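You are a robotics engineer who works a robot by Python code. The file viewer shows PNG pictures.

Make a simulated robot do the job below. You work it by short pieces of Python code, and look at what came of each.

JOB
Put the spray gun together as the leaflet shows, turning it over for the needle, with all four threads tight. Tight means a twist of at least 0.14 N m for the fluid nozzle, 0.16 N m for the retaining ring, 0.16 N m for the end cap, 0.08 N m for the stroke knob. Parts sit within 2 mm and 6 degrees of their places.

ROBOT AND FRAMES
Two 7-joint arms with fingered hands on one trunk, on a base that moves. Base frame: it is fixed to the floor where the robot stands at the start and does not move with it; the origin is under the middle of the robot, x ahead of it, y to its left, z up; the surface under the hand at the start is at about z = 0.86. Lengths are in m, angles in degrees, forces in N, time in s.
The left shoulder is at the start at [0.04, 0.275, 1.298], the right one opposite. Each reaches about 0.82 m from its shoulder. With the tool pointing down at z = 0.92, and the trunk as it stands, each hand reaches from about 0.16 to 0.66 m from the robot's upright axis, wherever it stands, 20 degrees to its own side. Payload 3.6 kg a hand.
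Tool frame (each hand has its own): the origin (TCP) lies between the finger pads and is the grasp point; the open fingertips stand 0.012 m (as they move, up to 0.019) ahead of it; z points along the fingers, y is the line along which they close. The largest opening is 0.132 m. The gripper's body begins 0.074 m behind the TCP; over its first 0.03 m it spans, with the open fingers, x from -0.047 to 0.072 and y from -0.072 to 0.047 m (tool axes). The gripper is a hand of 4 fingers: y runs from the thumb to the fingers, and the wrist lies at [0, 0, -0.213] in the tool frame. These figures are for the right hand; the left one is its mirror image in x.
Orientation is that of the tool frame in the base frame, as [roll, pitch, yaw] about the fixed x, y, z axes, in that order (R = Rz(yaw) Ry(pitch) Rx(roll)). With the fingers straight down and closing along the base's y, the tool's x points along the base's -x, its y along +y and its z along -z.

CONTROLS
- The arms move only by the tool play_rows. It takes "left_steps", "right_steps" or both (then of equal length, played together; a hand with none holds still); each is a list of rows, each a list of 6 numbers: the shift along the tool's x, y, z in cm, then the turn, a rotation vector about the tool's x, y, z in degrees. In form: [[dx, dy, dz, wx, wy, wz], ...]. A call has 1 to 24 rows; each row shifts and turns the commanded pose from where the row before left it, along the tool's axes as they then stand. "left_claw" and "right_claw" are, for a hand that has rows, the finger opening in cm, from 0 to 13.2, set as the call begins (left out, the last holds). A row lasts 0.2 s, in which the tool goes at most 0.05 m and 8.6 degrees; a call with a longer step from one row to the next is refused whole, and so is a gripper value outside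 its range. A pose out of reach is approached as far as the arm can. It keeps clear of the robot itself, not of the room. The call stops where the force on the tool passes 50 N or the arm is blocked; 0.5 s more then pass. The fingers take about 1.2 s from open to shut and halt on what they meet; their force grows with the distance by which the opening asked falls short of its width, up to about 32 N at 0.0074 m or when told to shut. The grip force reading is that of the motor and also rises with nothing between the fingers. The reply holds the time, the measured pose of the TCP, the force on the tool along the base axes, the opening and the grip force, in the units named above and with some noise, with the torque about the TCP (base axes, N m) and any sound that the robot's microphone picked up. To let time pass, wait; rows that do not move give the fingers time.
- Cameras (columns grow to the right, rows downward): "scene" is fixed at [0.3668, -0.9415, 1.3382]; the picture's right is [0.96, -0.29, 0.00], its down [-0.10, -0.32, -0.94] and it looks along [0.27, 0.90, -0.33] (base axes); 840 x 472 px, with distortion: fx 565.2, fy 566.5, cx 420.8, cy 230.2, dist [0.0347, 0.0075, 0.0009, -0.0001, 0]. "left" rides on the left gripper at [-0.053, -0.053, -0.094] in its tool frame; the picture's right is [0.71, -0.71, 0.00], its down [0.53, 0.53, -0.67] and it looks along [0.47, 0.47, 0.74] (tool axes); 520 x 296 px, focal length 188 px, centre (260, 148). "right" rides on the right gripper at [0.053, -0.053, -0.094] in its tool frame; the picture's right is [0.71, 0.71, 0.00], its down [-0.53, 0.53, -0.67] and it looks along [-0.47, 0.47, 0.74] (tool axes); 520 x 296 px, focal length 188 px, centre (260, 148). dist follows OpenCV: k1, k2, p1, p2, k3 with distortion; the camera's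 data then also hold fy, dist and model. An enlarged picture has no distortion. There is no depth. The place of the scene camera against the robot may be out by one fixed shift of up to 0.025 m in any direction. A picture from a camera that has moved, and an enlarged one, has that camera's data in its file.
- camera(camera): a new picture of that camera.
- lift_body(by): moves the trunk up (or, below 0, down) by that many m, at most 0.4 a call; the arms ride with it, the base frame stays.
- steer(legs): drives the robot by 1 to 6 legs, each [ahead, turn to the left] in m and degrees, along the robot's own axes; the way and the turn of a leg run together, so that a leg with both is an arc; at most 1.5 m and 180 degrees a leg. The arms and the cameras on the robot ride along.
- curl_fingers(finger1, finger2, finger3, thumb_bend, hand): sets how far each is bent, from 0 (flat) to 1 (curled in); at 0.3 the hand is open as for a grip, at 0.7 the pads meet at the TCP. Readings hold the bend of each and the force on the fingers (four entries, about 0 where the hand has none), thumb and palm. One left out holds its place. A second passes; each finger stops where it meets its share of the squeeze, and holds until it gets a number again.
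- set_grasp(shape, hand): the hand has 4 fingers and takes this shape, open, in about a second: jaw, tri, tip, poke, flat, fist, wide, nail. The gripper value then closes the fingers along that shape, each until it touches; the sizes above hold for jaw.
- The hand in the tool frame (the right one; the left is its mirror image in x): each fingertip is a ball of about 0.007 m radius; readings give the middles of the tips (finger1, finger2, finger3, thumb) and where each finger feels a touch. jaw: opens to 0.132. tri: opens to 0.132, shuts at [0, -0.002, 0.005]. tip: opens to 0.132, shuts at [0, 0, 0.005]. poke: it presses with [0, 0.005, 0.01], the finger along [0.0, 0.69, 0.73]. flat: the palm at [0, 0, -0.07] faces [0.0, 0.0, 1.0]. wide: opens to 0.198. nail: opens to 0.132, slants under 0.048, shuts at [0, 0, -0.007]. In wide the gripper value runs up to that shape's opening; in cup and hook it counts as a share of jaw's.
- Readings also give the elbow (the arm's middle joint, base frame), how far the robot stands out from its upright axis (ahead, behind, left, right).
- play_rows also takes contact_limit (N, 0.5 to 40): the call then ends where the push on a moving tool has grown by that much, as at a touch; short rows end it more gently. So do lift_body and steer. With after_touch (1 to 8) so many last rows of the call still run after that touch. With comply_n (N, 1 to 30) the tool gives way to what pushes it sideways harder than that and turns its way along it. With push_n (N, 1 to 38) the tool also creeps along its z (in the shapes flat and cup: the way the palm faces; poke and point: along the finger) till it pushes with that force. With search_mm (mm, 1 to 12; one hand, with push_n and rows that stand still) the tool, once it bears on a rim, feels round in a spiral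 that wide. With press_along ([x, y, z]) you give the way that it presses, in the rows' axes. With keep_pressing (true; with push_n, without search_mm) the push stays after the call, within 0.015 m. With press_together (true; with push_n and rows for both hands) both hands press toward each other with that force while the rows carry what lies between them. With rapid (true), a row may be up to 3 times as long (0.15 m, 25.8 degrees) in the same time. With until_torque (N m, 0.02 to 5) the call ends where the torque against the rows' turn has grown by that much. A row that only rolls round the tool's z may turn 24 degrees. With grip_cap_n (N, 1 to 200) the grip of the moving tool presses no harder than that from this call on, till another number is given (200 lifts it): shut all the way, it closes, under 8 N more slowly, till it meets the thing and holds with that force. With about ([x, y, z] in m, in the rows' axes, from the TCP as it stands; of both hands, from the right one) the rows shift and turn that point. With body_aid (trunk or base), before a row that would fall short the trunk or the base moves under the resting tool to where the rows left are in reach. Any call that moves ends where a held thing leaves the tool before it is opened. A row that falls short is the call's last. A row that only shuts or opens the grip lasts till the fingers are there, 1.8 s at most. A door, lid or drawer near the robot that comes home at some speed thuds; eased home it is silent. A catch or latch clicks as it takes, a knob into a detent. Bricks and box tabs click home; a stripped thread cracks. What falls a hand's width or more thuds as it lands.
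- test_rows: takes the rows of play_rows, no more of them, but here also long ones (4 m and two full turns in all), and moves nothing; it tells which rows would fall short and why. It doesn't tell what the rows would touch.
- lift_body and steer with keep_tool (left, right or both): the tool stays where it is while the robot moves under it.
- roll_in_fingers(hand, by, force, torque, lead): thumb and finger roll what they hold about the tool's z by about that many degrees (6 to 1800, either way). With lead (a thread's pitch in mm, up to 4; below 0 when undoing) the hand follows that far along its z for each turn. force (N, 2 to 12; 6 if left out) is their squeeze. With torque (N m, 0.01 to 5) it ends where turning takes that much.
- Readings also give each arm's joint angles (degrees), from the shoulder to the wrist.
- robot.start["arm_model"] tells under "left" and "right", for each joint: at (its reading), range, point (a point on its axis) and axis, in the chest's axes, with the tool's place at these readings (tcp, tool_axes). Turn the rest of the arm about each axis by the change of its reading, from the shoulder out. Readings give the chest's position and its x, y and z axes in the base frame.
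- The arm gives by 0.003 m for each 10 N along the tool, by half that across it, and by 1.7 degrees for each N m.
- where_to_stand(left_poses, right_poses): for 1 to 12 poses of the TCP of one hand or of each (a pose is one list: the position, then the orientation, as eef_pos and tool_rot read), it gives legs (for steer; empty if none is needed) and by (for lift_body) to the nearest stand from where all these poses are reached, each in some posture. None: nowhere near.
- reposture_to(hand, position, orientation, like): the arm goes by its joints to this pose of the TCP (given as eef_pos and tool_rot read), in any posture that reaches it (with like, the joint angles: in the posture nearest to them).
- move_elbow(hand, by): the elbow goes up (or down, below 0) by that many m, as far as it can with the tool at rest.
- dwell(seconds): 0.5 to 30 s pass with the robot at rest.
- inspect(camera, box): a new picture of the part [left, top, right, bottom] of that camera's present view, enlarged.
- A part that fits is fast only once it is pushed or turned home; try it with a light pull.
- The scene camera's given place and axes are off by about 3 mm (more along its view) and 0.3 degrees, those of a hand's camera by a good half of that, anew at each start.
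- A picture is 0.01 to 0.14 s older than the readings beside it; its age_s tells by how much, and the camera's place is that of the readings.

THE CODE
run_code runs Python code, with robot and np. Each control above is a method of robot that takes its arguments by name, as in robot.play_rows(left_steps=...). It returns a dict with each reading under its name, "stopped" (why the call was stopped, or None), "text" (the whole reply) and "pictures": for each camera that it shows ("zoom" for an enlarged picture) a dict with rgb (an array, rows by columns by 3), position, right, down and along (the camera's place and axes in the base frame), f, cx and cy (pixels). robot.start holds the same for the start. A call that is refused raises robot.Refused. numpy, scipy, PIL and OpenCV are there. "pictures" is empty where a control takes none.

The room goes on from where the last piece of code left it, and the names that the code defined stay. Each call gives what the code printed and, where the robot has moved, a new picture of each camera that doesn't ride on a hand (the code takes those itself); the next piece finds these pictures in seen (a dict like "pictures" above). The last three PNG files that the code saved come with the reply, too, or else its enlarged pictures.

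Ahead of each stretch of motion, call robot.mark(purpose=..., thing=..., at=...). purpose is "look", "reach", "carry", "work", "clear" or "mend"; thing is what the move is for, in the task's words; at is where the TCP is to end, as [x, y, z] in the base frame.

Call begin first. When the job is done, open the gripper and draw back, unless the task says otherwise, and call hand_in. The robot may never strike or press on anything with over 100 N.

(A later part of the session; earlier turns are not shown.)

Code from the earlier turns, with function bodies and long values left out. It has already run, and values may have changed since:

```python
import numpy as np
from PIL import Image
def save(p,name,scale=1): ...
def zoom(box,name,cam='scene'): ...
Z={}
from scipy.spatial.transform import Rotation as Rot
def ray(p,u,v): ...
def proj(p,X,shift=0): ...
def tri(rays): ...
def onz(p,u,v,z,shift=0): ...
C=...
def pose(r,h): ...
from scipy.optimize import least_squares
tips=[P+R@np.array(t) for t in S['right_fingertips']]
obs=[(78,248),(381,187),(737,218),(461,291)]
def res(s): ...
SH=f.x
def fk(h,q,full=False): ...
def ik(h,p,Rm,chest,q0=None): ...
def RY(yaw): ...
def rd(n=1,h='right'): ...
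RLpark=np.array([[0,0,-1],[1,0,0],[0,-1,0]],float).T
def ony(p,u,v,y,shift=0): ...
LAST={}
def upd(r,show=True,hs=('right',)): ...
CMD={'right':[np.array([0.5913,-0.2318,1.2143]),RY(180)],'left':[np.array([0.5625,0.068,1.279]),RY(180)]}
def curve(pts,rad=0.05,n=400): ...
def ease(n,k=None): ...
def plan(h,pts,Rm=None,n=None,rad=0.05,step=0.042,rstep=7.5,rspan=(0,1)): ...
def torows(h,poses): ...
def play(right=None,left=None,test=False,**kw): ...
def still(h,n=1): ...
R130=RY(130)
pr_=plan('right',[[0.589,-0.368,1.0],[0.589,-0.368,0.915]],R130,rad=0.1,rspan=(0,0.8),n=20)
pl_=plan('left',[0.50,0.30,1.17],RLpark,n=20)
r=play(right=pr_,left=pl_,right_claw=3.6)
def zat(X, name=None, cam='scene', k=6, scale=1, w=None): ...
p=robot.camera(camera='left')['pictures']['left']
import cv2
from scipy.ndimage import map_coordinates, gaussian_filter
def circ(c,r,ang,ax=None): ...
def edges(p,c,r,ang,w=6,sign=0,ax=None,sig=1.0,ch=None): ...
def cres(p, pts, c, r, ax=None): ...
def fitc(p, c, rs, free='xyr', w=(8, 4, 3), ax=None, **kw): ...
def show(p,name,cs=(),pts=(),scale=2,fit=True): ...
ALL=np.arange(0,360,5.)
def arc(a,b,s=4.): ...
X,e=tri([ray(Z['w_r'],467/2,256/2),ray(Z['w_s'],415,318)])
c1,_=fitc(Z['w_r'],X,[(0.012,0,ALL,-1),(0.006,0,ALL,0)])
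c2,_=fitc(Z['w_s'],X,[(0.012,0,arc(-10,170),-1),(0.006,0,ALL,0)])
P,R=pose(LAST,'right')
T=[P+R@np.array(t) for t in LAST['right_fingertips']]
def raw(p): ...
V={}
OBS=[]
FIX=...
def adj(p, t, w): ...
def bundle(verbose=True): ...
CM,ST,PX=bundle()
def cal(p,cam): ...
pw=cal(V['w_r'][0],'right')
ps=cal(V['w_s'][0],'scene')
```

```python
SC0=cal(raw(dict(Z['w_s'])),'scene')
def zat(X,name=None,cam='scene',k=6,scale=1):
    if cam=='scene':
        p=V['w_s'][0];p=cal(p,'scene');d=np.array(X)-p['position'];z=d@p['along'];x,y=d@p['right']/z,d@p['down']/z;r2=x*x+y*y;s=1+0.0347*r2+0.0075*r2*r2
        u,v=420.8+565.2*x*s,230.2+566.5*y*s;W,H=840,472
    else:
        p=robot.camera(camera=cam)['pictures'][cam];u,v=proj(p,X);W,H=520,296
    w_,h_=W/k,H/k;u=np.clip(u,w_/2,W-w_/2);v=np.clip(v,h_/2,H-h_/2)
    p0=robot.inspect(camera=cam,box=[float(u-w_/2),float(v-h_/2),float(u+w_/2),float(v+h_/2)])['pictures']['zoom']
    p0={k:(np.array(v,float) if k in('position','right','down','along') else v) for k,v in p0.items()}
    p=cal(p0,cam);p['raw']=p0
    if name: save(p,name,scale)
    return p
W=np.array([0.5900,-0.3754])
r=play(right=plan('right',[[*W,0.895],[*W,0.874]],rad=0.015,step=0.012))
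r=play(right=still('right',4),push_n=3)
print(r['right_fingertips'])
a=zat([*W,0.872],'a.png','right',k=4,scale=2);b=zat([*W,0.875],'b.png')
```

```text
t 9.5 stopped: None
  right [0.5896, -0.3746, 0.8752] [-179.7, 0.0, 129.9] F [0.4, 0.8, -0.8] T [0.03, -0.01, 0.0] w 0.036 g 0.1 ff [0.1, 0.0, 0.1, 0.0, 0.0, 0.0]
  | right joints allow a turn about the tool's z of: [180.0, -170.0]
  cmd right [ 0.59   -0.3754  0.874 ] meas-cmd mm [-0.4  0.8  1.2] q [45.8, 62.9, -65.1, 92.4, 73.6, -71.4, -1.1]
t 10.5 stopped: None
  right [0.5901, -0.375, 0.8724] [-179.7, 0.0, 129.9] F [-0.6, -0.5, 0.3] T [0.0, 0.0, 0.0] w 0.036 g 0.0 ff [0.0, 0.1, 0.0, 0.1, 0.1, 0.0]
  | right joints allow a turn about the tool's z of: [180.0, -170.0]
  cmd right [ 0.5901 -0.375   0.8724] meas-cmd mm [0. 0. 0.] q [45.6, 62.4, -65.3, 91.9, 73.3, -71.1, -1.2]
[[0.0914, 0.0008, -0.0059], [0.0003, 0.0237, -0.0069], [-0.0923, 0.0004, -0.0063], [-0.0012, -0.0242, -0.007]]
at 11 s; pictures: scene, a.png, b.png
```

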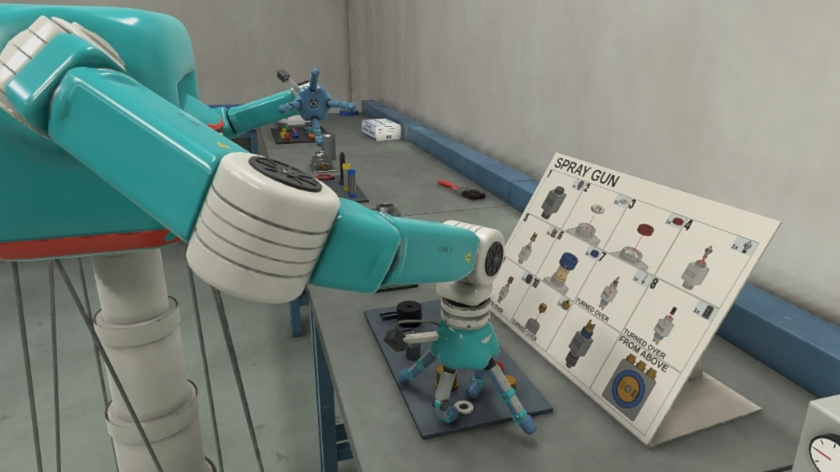

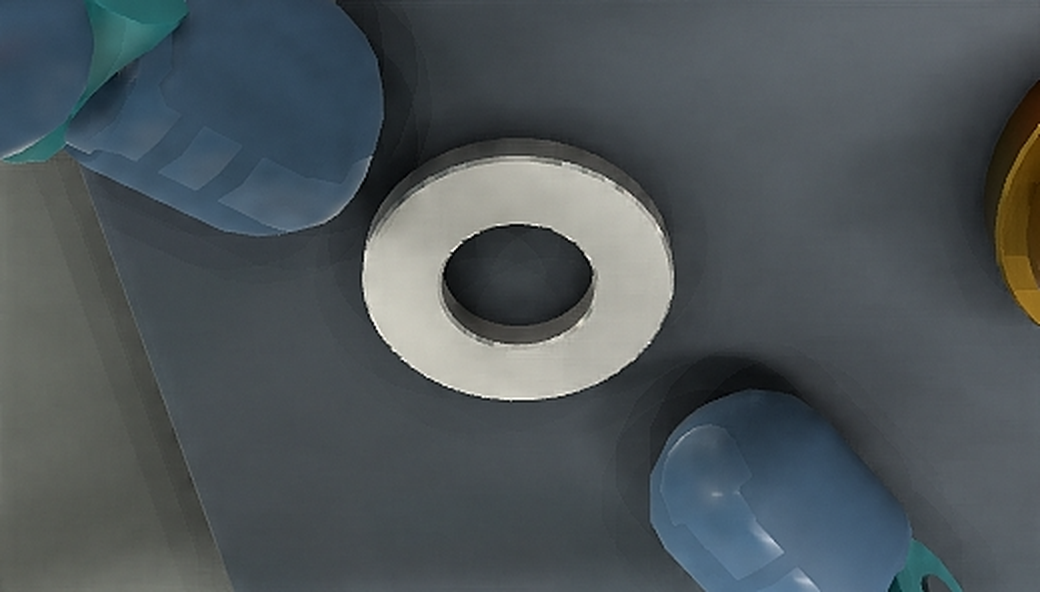

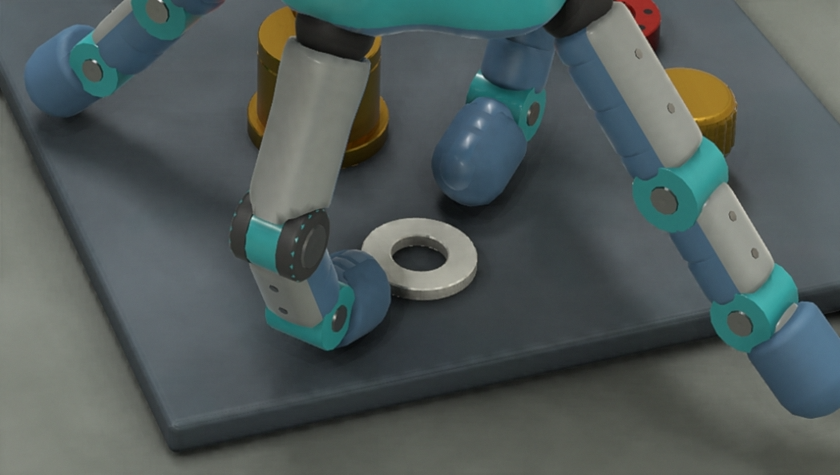

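```python
r=play(right=still('right',7),push_n=3)
print(r['right_fingertips']);print(r['text'])
a=zat([*W,0.872],'a.png','right',k=4,scale=2);b=zat([*W,0.875],'b.png')
```

```text
t 12.4 stopped: None
  right [0.5903, -0.3761, 0.8677] [-179.7, 0.0, 129.9] F [0.6, -1.0, 1.9] T [0.02, 0.01, -0.01] w 0.0362 g 0.0 ff [0.2, 1.4, 0.1, 0.0, 0.7, 0.1]
  | right joints allow a turn about the tool's z of: [180.0, -170.0]
  cmd right [ 0.5903 -0.3761  0.8677] meas-cmd mm [0. 0. 0.] q [45.4, 62.1, -65.4, 91.3, 73.0, -70.7, -1.3]
[[0.0928, -0.0003, -0.0065], [0.0003, 0.0237, -0.0069], [-0.0923, 0.0004, -0.0063], [-0.0012, -0.0242, -0.007]]
clock: 12.4
left_eef_pos: [0.4988, 0.3013, 1.1723]
left_tool_rot: [95.8, 90.0, 5.9]
left_wrist_force: [-0.4, 0.2, 0.2]
left_mean force: [0.07, -0.09, 0.0]
left_wrist_torque: [-0.01, -0.03, 0.0]
left_gripper_width: 0.1317
left_grasp_force: 0.0
left_shape: jaw
left_bend: [0.3, 0.3, 0.3, 0.3]
left_finger forces: [0.0, 0.1, 0.0, 0.0, 0.0, 0.0]
left_fingertips: [[-0.0734, 0.0004, 0.0053], [-0.0004, 0.0727, 0.0047], [0.0732, 0.0002, 0.0054], [-0.0004, -0.074, 0.0049]]
left_joint angles: [4.6, 55.0, 6.2, 104.8, -35.6, 80.0, -162.3]
left_elbow: [0.2183, 0.5377, 1.1017]
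right_eef_pos: [0.5903, -0.3761, 0.8677]
right_tool_rot: [-179.7, 0.0, 129.9]
right_wrist_force: [0.6, -1.0, 1.9]
right_mean force: [-0.09, 0.02, 1.65]
right_wrist_torque: [0.02, 0.01, -0.01]
right_gripper_width: 0.0362
right_grasp_force: 0.0
right_shape: nail
right_bend: [0.08, 0.64, 0.09, 0.52]
right_finger forces: [0.2, 1.4, 0.1, 0.0, 0.7, 0.1]
right_fingertips: [[0.0928, -0.0003, -0.0065], [0.0003, 0.0237, -0.0069], [-0.0923, 0.0004, -0.0063], [-0.0012, -0.0242, -0.007]]
right_touch: [-, [-0.0006, 0.0204, -0.0016], -, [0.0004, -0.025, 0.0007]]
right_joint angles: [45.4, 62.1, -65.4, 91.3, 73.0, -70.7, -1.3]
right_elbow: [0.3616, -0.5201, 1.1852]
right joints allow a turn about the tool's z of: [180.0, -170.0]
trunk travel left (down, up): [-0.55, 0.126]
robot x, y, heading: [0.1533, 0.0019, 0.0]
stands out: [0.511, 0.257, 0.61, 0.587]
chest position: [0.1496, 0.0001, 1.2743]
chest axes: [[1.0, 0.0, -0.0046], [0.0, 1.0, -0.0001], [0.0046, 0.0001, 1.0]]
at 12 s; pictures: scene, a.png, b.png
```

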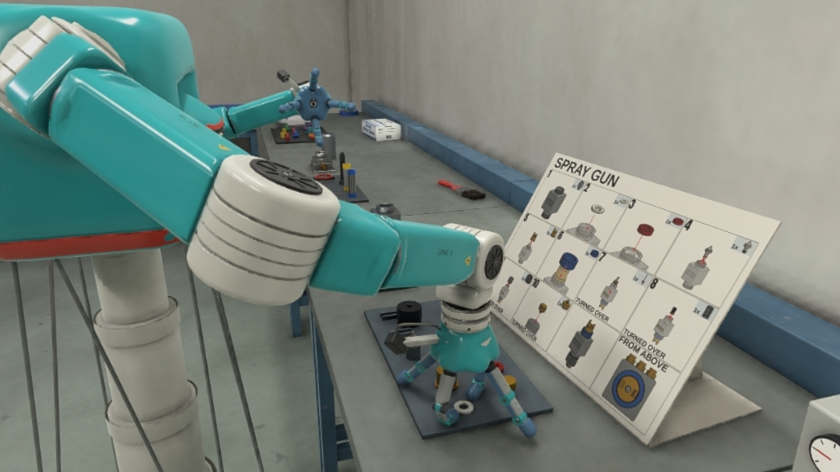

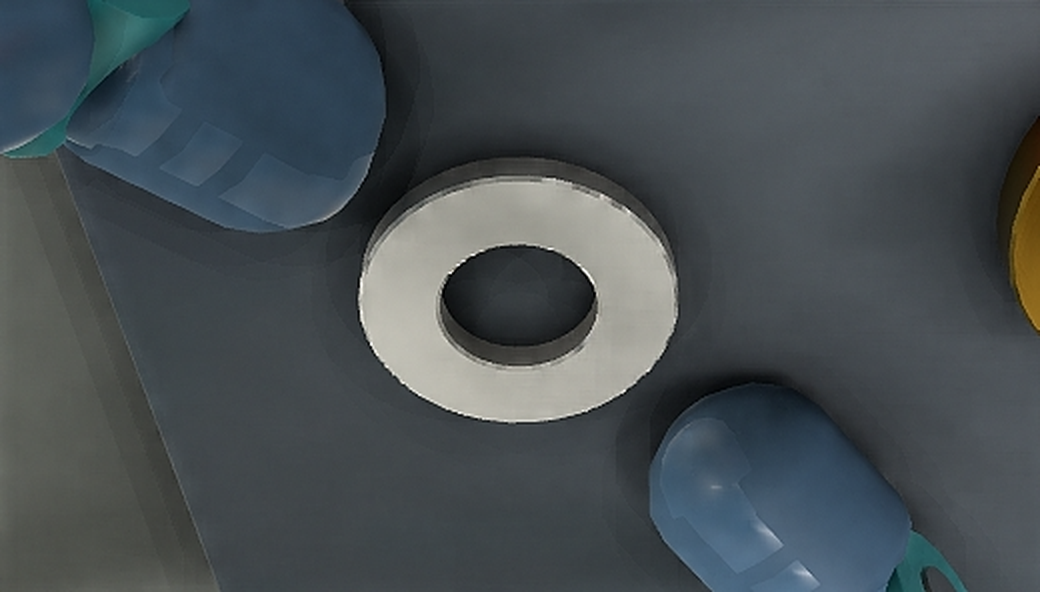

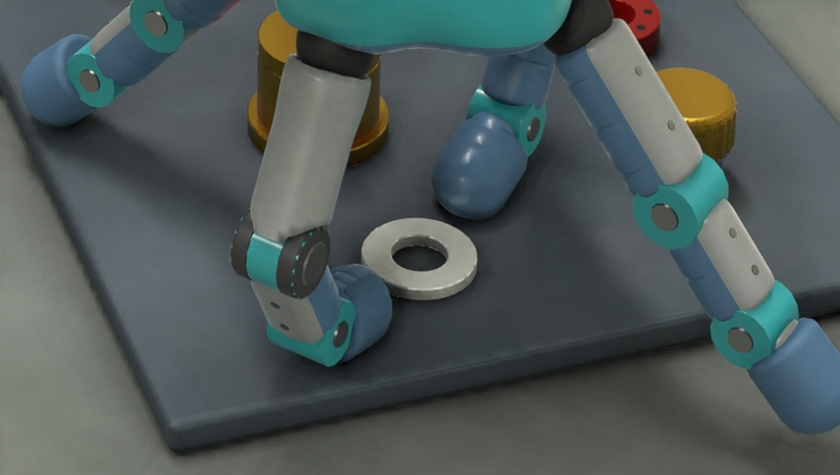

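```python
def hold(h='right',n=3): return still(h,n)
r=play(right=still('right',5),right_claw=0,grip_cap_n=5,push_n=3)
print(r['right_fingertips'],r.get('right_touch'))
CMD['right']=[np.array([*W,r['right_eef_pos'][2]]),R130]
robot.mark(purpose='carry',thing='gasket (white washer)',at=[0.594,0.077,1.011])
p0=CMD['right'][0]
r=play(right=[(p0+[0,0,z],R130) for z in (0.004,0.012,0.02,0.028)])
print(r['right_fingertips'],r.get('right_touch'))
a=zat(CMD['right'][0],'a.png','right',k=4,scale=2);b=zat(CMD['right'][0],'b.png')
```

```text
t 13.9 stopped: None
  right [0.589, -0.3749, 0.8675] [-179.7, -0.4, 129.9] F [-0.1, -0.1, 2.0] T [0.15, 0.09, -0.01] w 0.0217 g 4.9 ff [1.8, 3.3, 0.0, 0.0, 3.6, 0.0]
  | right joints allow a turn about the tool's z of: [180.0, -170.0]
  cmd right [ 0.589  -0.3749  0.8675] meas-cmd mm [0. 0. 0.] q [45.3, 62.1, -65.4, 91.3, 73.2, -70.7, -1.5]
[[0.0918, -0.0001, -0.0052], [0.0, 0.0158, -0.0083], [-0.0875, 0.0, -0.0036], [0.0001, -0.0183, -0.0078]] [[0.0919, -0.0003, 0.0], [-0.0021, 0.0116, -0.0035], None, [-0.0019, -0.0128, -0.0028]]
t 15.3 stopped: None
  right [0.5894, -0.3758, 0.8965] [-179.8, 0.1, 129.9] F [-0.1, 0.4, 0.0] T [0.0, 0.0, 0.01] w 0.0203 g 4.8 ff [0.0, 3.2, 0.1, 0.0, 3.2, 0.1]
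  | right joints allow a turn about the tool's z of: [210.0, -170.0]
  cmd right [ 0.59   -0.3754  0.8955] meas-cmd mm [-0.6 -0.4  1. ] q [46.7, 64.6, -64.0, 94.8, 74.6, -73.1, -0.4]
[[0.0878, 0.0002, -0.0019], [-0.0008, 0.0161, -0.0064], [-0.0825, 0.0009, 0.001], [0.0003, -0.0181, -0.0068]] [None, [-0.0011, 0.0108, -0.0008], None, [-0.0025, -0.0132, -0.0011]]
at 15 s; pictures: scene, a.png, b.png
```

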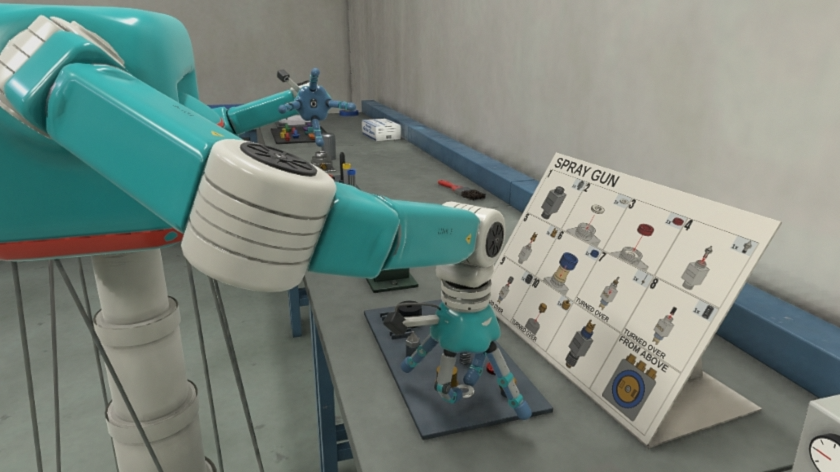

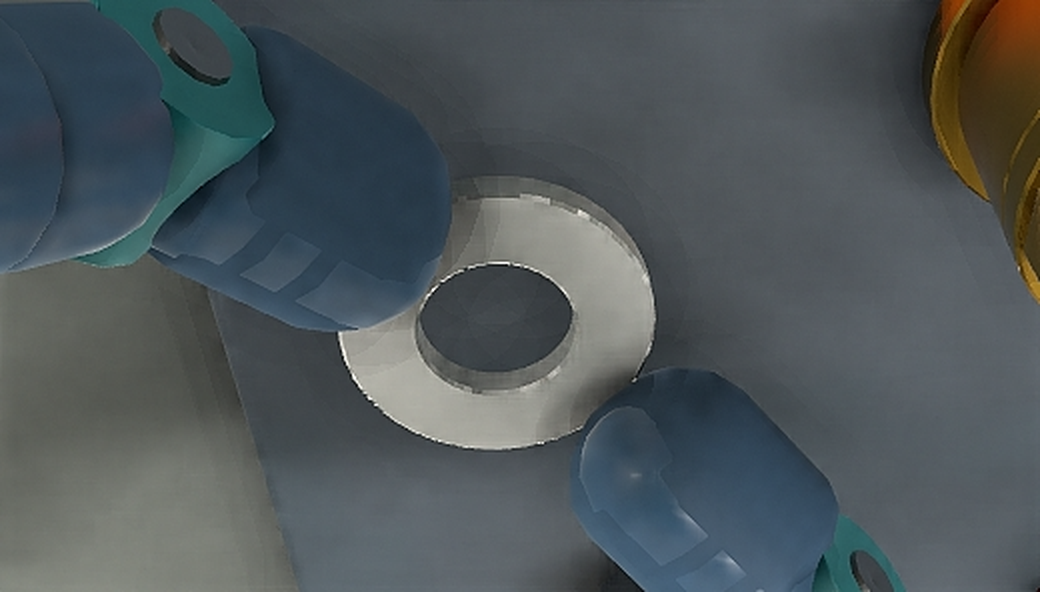

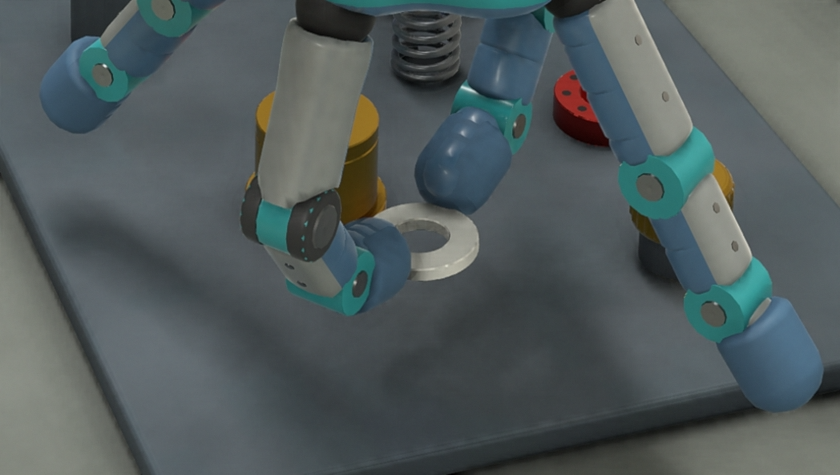

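```python
B=np.array([0.5938,0.0775]);ZB=1.009
r=play(right=plan('right',[[*W,1.05],[*B,1.06],[*B,1.022]],rad=[0.13,0.04],step=0.04))
a=zat([*B,1.015],'a.png','right',k=4,scale=2);b=zat([*B,1.012],'b.png',scale=1.5);c=zat([*B,1.012],'c.png','left',scale=2)
print(r['right_fingertips'],r.get('right_touch'))
```

```text
t 19.3 stopped: None
  right [0.5949, 0.0773, 1.0215] [-179.8, 0.1, 129.9] F [0.1, 0.1, 0.3] T [-0.01, -0.01, 0.02] w 0.0202 g 5.4 ff [0.0, 3.0, 0.0, 0.0, 3.0, 0.0]
  | right joints allow a turn about the tool's z of: [140.0, -200.0]
  cmd right [0.5938 0.0775 1.022 ] meas-cmd mm [ 1.1 -0.2 -0.5] q [82.6, 3.6, -67.8, 63.4, 77.0, -91.3, 33.7]
[[0.0878, 0.0002, -0.0019], [-0.0001, 0.0154, -0.0071], [-0.0825, 0.0009, 0.001], [0.0003, -0.0168, -0.0078]] [None, [0.0002, 0.0109, -0.001], None, [-0.0035, -0.0129, -0.0003]]
at 19 s; pictures: scene, a.png, b.png, c.png
```

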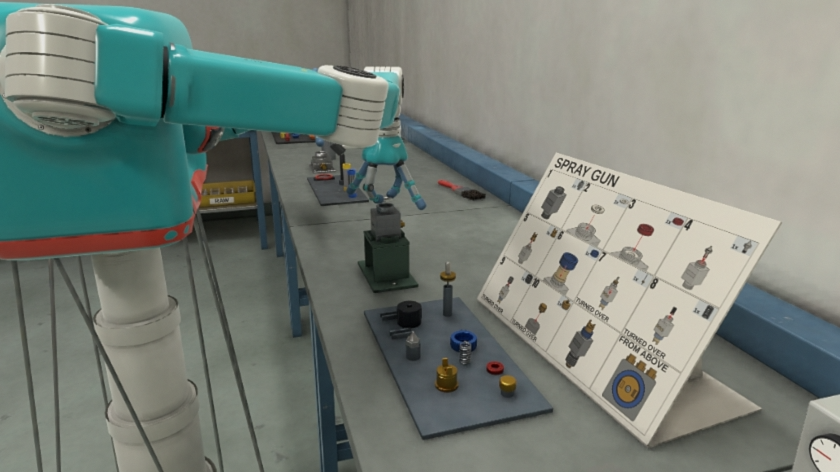

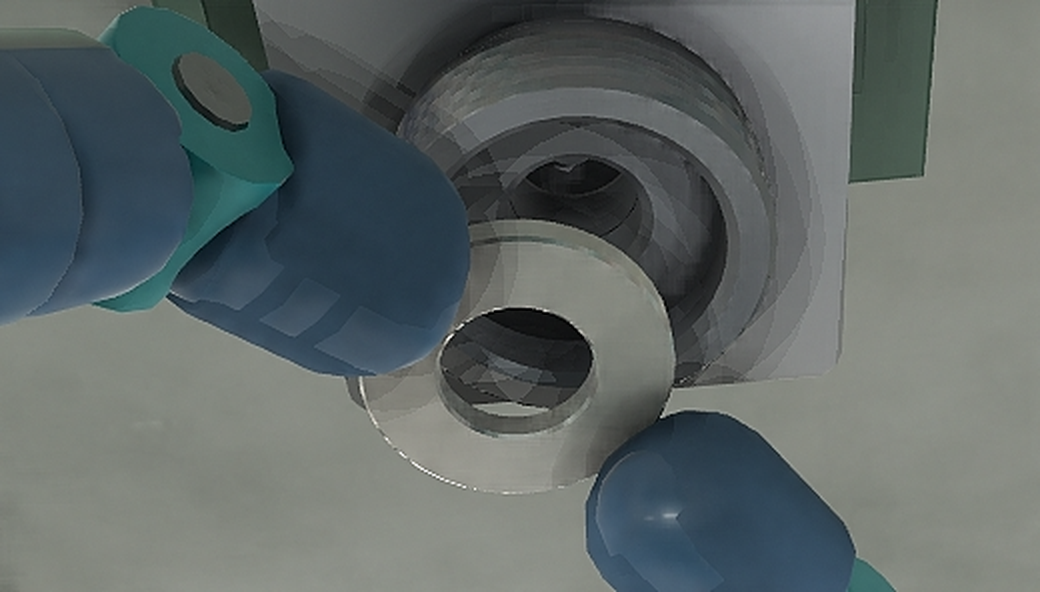

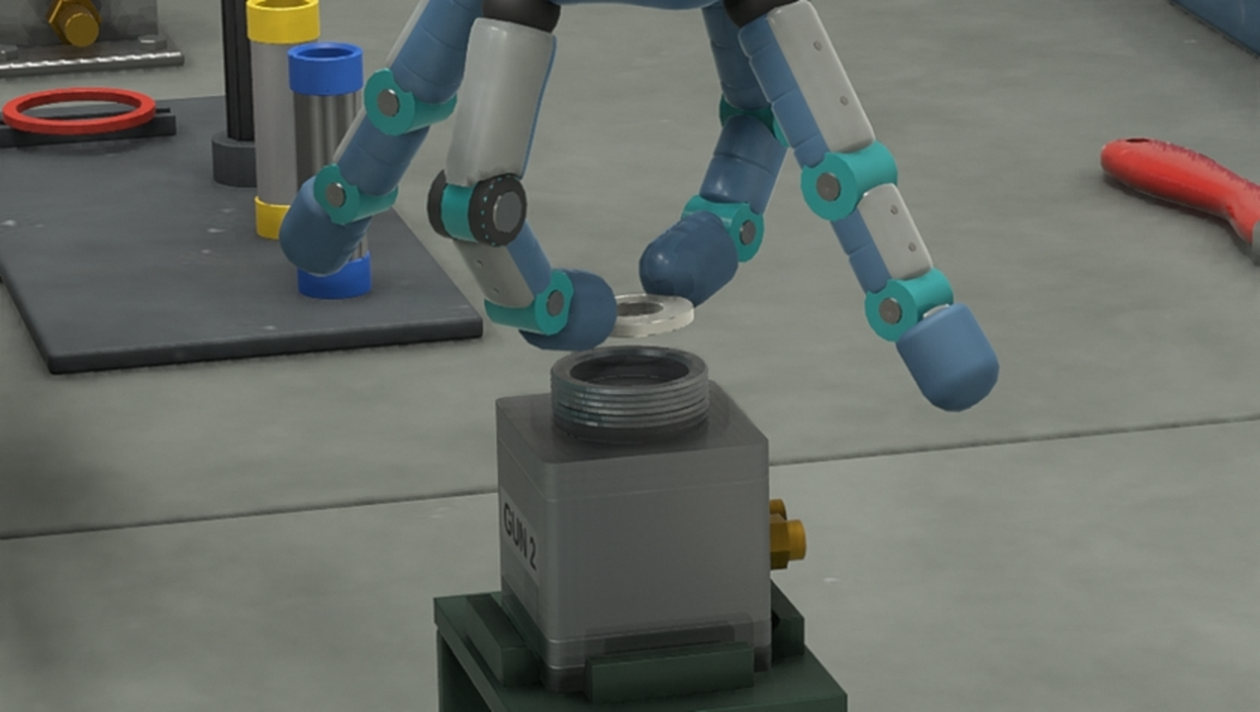

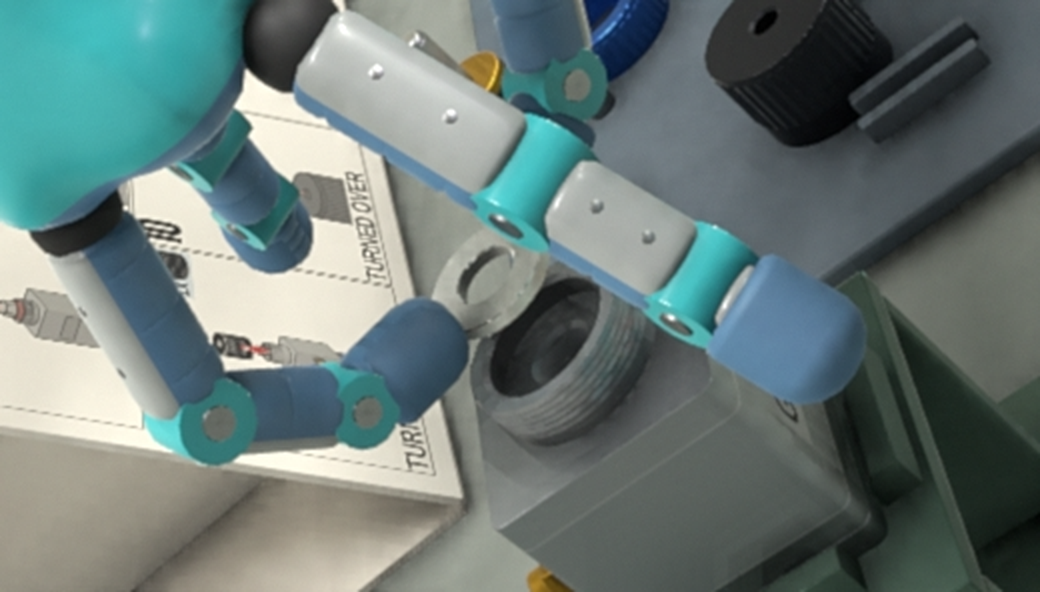

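```python
Xw,e=tri([ray(a,518/2,372/2),ray(b,637/1.5,309/1.5),ray(c,487/2,275/2)]);print(Xw,e)
Xb,e=tri([ray(a,563/2,249/2),ray(b,629/1.5,368/1.5),ray(c,543/2,338/2)]);print(Xb,e)
aw=dict(a);ab=dict(a);bb=dict(b);bw=dict(b);cb=dict(c)
fitc(aw,Xw,[(0.0124,0,arc(-70,160),0),(0.0061,0,arc(100,260),0)],w=(4,3,2))
fitc(ab,Xb,[(0.0130,0,arc(40,200),1)],w=(6,3,2))
fitc(bb,Xb,[(0.0128,0,ALL,0),(0.0160,0,arc(-20,170),0)],w=(3,2,2))
fitc(bw,Xw,[(0.0124,0,arc(-10,100),0),(0.0061,0,arc(-90,90),0)],free='xy',w=(3,2,2))
fitc(cb,Xb,[(0.0128,0,arc(0,220),1)],w=(4,3,2))
show(aw,'a.png',cs=[(ab['_fit'][0],ab['_fit'][1][0])]);
def crop(name,box,s=2):
    im=Image.open(name).crop(box);im.resize((int(im.width*s),int(im.height*s)),Image.LANCZOS).save(name)
show(bb,'b.png',cs=[(bw['_fit'][0],0.0124)],scale=4);crop('b.png',(1350,680,2050,1200),1.3);show(cb,'c.png',cs=[(Xw,0.0124)],scale=4);crop('c.png',(750,400,1450,950),1.3)
```

```text
[0.595  0.0775 1.0217] [np.float64(0.00039846099978897145), np.float64(0.0010088217823645746), np.float64(0.0014062340400368292)]
[0.5944 0.082  1.0068] [np.float64(0.0006066780366851959), np.float64(0.0010120556396994052), np.float64(0.0010129438313618323)]
fit [ 595.6    77.47 1021.66] r [12.56  6.32] med px 0.41 n 70
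fit [ 594.87   82.15 1006.83] r [13.39] med px 0.28 n 35
fit [ 594.91   82.84 1006.83] r [12.55 17.15] med px 0.57 n 92
fit [ 595.73   78.59 1021.66] r [12.4  6.1] med px 0.26 n 47
fit [ 593.33   82.92 1006.83] r [12.88] med px 0.37 n 55
at 19 s; pictures: a.png, b.png, c.png
```

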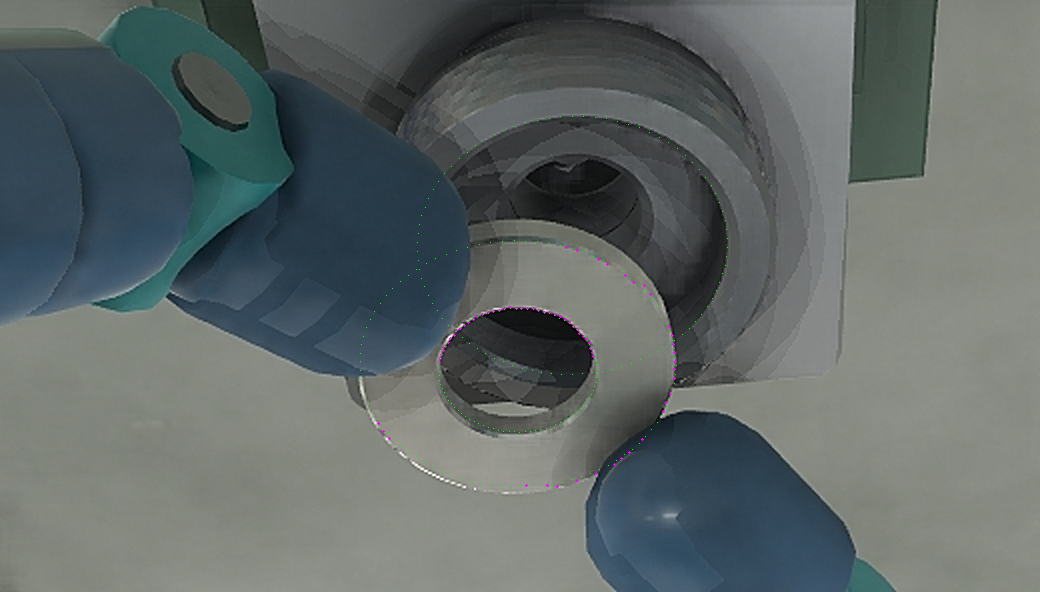

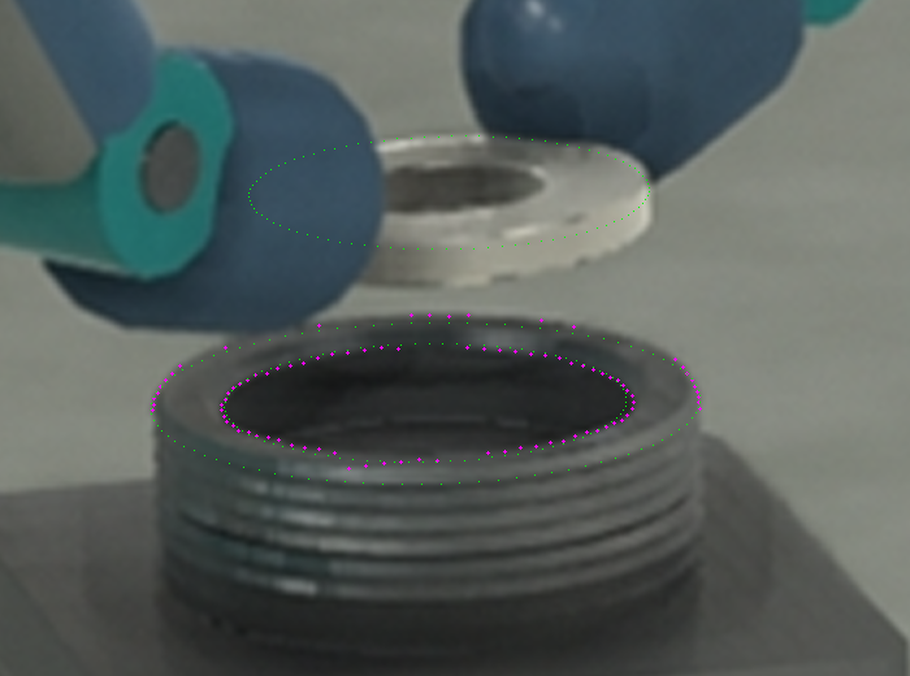

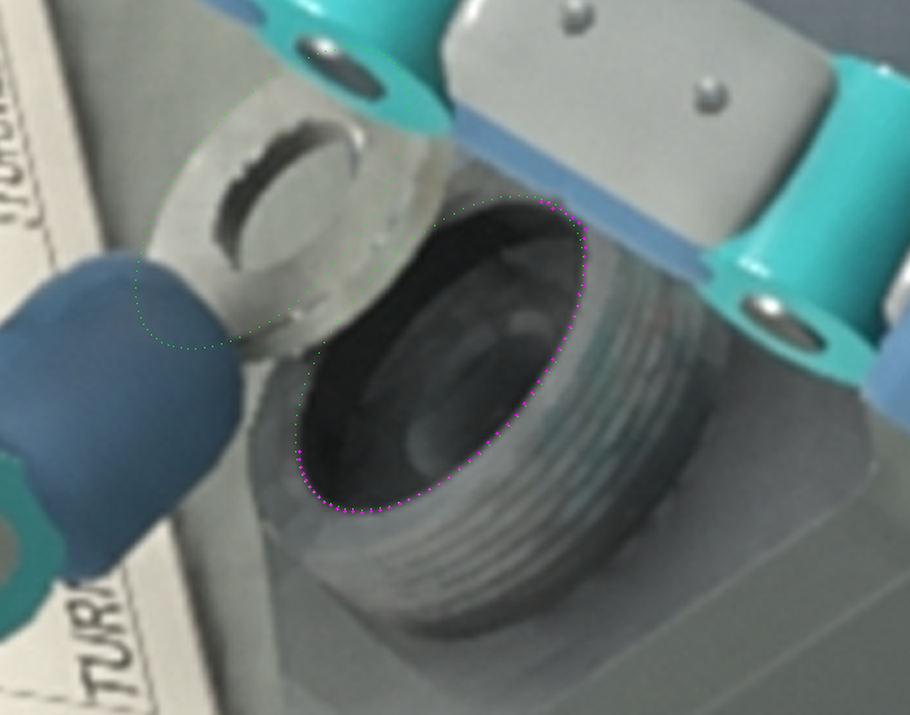

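```python
def mv(d,h='right',n=None,**kw):
    return play(**{h:plan(h,CMD[h][0]+np.array(d)/1000,n=n,step=0.012)},**kw)
p0=CMD['right'][0]
r=play(right=[(p0+np.array(d)/1000,R130) for d in ([-.4,2.8,-2],[-.75,4.6,-6],[-.75,4.6,-9])])
a=zat([0.595,0.082,1.010],'a.png','right',k=5,scale=2);b=zat([0.595,0.082,1.010],'b.png');crop('b.png',(300,170,540,305),4);c=zat([0.595,0.082,1.010],'c.png','left',scale=2)
Xw=np.array([0.5949,0.0821,1.0127]);Xb=np.array([0.5949,0.0821,1.0068])
aw=dict(a);ab=dict(a);bb=dict(b);bw=dict(b)
fitc(aw,Xw,[(0.0125,0,arc(-70,160),0),(0.0063,0,arc(100,260),0)],w=(6,3,2))
fitc(bw,Xw,[(0.0124,0,arc(-10,100),0),(0.0061,0,arc(-90,90),0)],free='xz',w=(3,2,2))
show(aw,'a.png',cs=[(Xb,0.0133),(Xb,0.0165)])
```

```text
t 20.3 stopped: None
  right [0.5945, 0.0832, 1.0123] [-179.8, 0.1, 129.9] F [-0.3, 0.0, 0.1] T [0.01, 0.01, 0.02] w 0.0202 g 4.5 ff [0.0, 3.0, 0.0, 0.0, 3.1, 0.1]
  | right joints allow a turn about the tool's z of: [140.0, -200.0]
  cmd right [0.593  0.0821 1.013 ] meas-cmd mm [ 1.5  1.1 -0.7] q [82.2, 2.3, -68.2, 61.7, 76.4, -90.5, 33.2]
fit [ 595.09   81.78 1012.7 ] r [12.78  6.63] med px 0.43 n 70
fit [ 594.62   82.1  1013.36] r [12.4  6.1] med px 0.62 n 72
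at 20 s; pictures: scene, b.png, c.png, a.png
```

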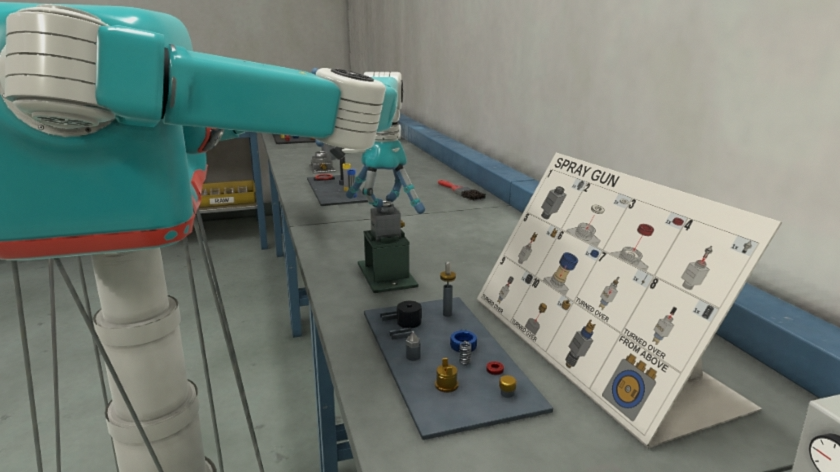

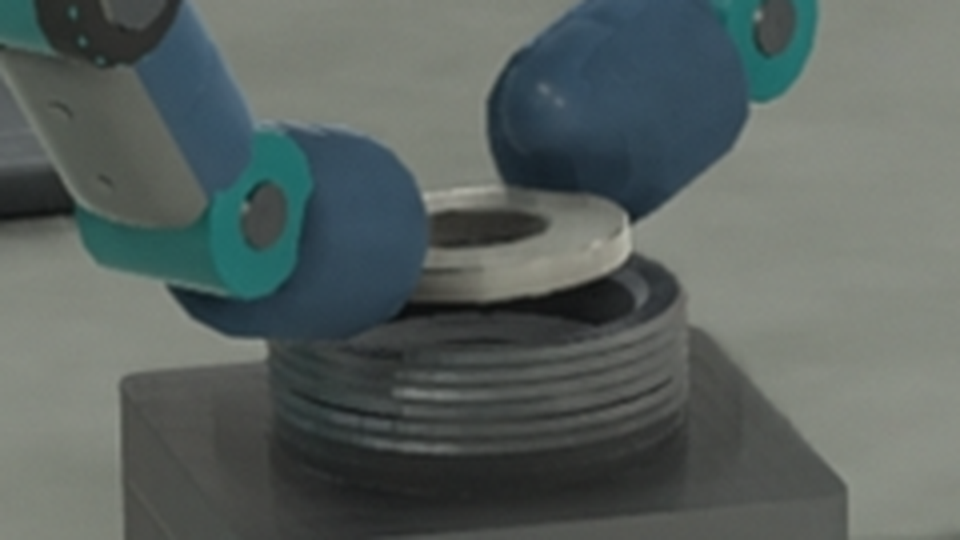

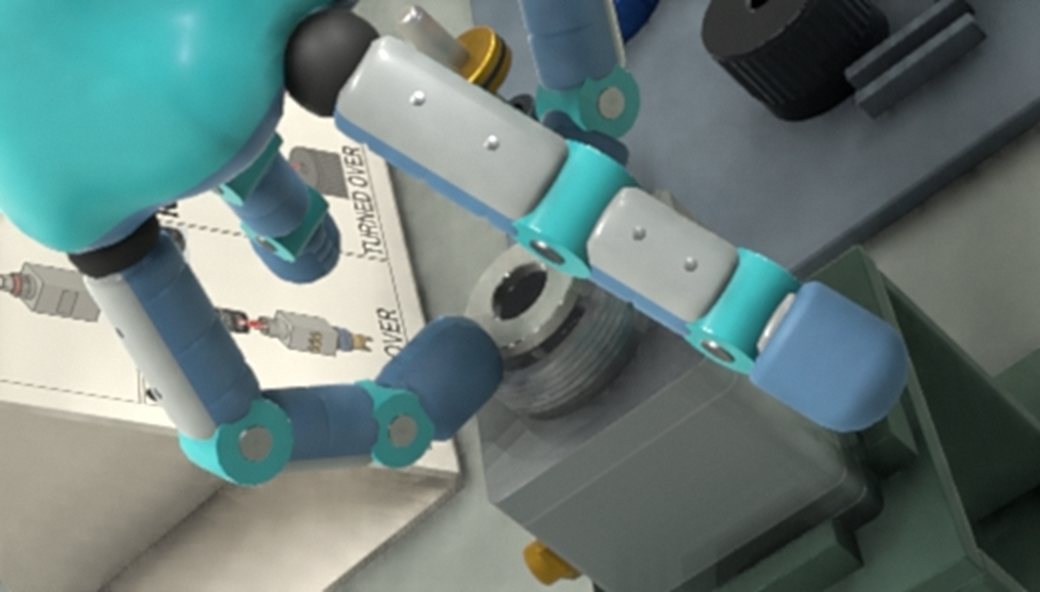

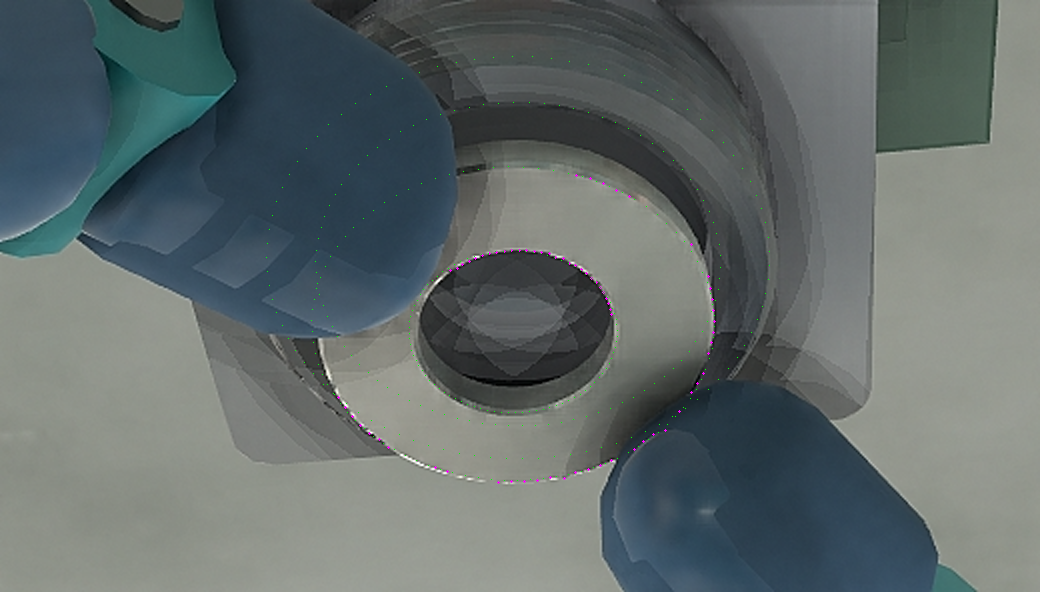

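```python
p0=CMD['right'][0].copy()
r=play(right=[(p0+[0,0,-z/1000],R130) for z in (1.5,3,3,3,3,3)],push_n=2)
print(r.get('right_mean force'),r['right_fingertips'],r.get('right_touch'))
CMD['right']=[np.array([p0[0],p0[1],r['right_eef_pos'][2]]),R130]
a=zat([0.595,0.082,1.010],'a.png','right',k=5,scale=2);b=zat([0.595,0.082,1.010],'b.png');crop('b.png',(300,170,540,305),4)
```

```text
t 21.7 stopped: None
  right [0.5952, 0.0839, 1.0076] [-179.8, 0.1, 129.9] F [0.1, -1.0, 1.9] T [0.04, 0.02, 0.01] w 0.0203 g 5.7 ff [0.0, 4.7, 0.0, 0.0, 4.8, 0.1]
  | right joints allow a turn about the tool's z of: [140.0, -200.0]
  cmd right [0.5952 0.0839 1.0076] meas-cmd mm [0. 0. 0.] q [81.8, 2.2, -68.5, 61.5, 76.0, -90.0, 33.1]
[0.27, 0.38, 2.44] [[0.0878, 0.0002, -0.0019], [-0.0001, 0.0154, -0.0071], [-0.0825, 0.0009, 0.001], [0.0003, -0.0168, -0.0078]] [None, [-0.0004, 0.0121, -0.0016], None, [-0.0029, -0.0137, -0.0002]]
at 22 s; pictures: scene, a.png, b.png
```

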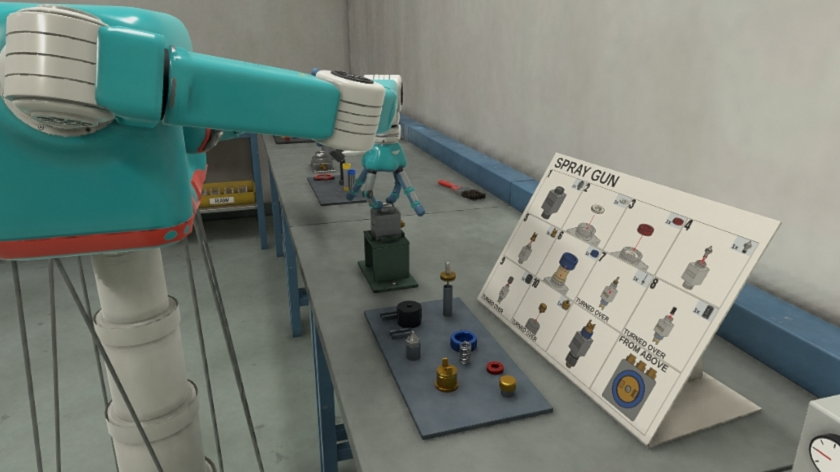

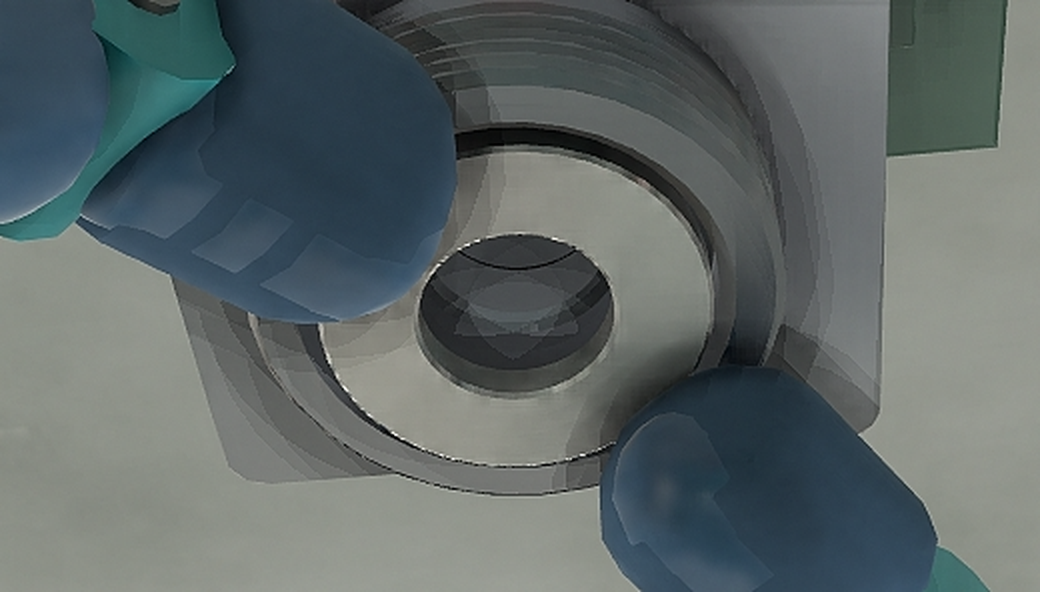

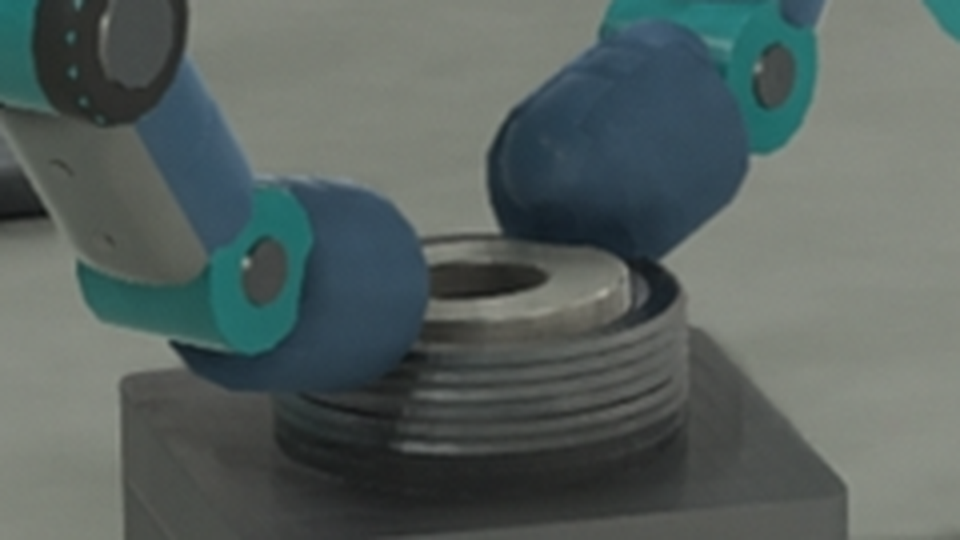

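```python
robot.mark(purpose='clear',thing='gasket (white washer)',at=[0.593,0.082,1.03])
p0=CMD['right'][0].copy()
r=play(right=[(p0+[0,0,z/1000],R130) for z in (0.2,0.4,0.6,3,11,22)],right_claw=3.5)
a=zat([0.595,0.082,1.004],'a.png','right',k=5,scale=2);b=zat([0.595,0.082,1.010],'b.png');crop('b.png',(300,170,540,305),4)
```

```text
t 24.4 stopped: None
  right [0.5946, 0.0827, 1.0288] [-179.8, 0.1, 129.9] F [-0.1, 0.0, -0.5] T [0.01, 0.0, 0.02] w 0.0358 g 0.1 ff [0.0, 0.1, 0.0, 0.0, 0.0, 0.1]
  | right joints allow a turn about the tool's z of: [140.0, -200.0]
  cmd right [0.593  0.0821 1.0296] meas-cmd mm [ 1.6  0.6 -0.8] q [83.5, 2.9, -66.9, 62.5, 77.1, -92.1, 33.5]
at 24 s; pictures: scene, a.png, b.png
```

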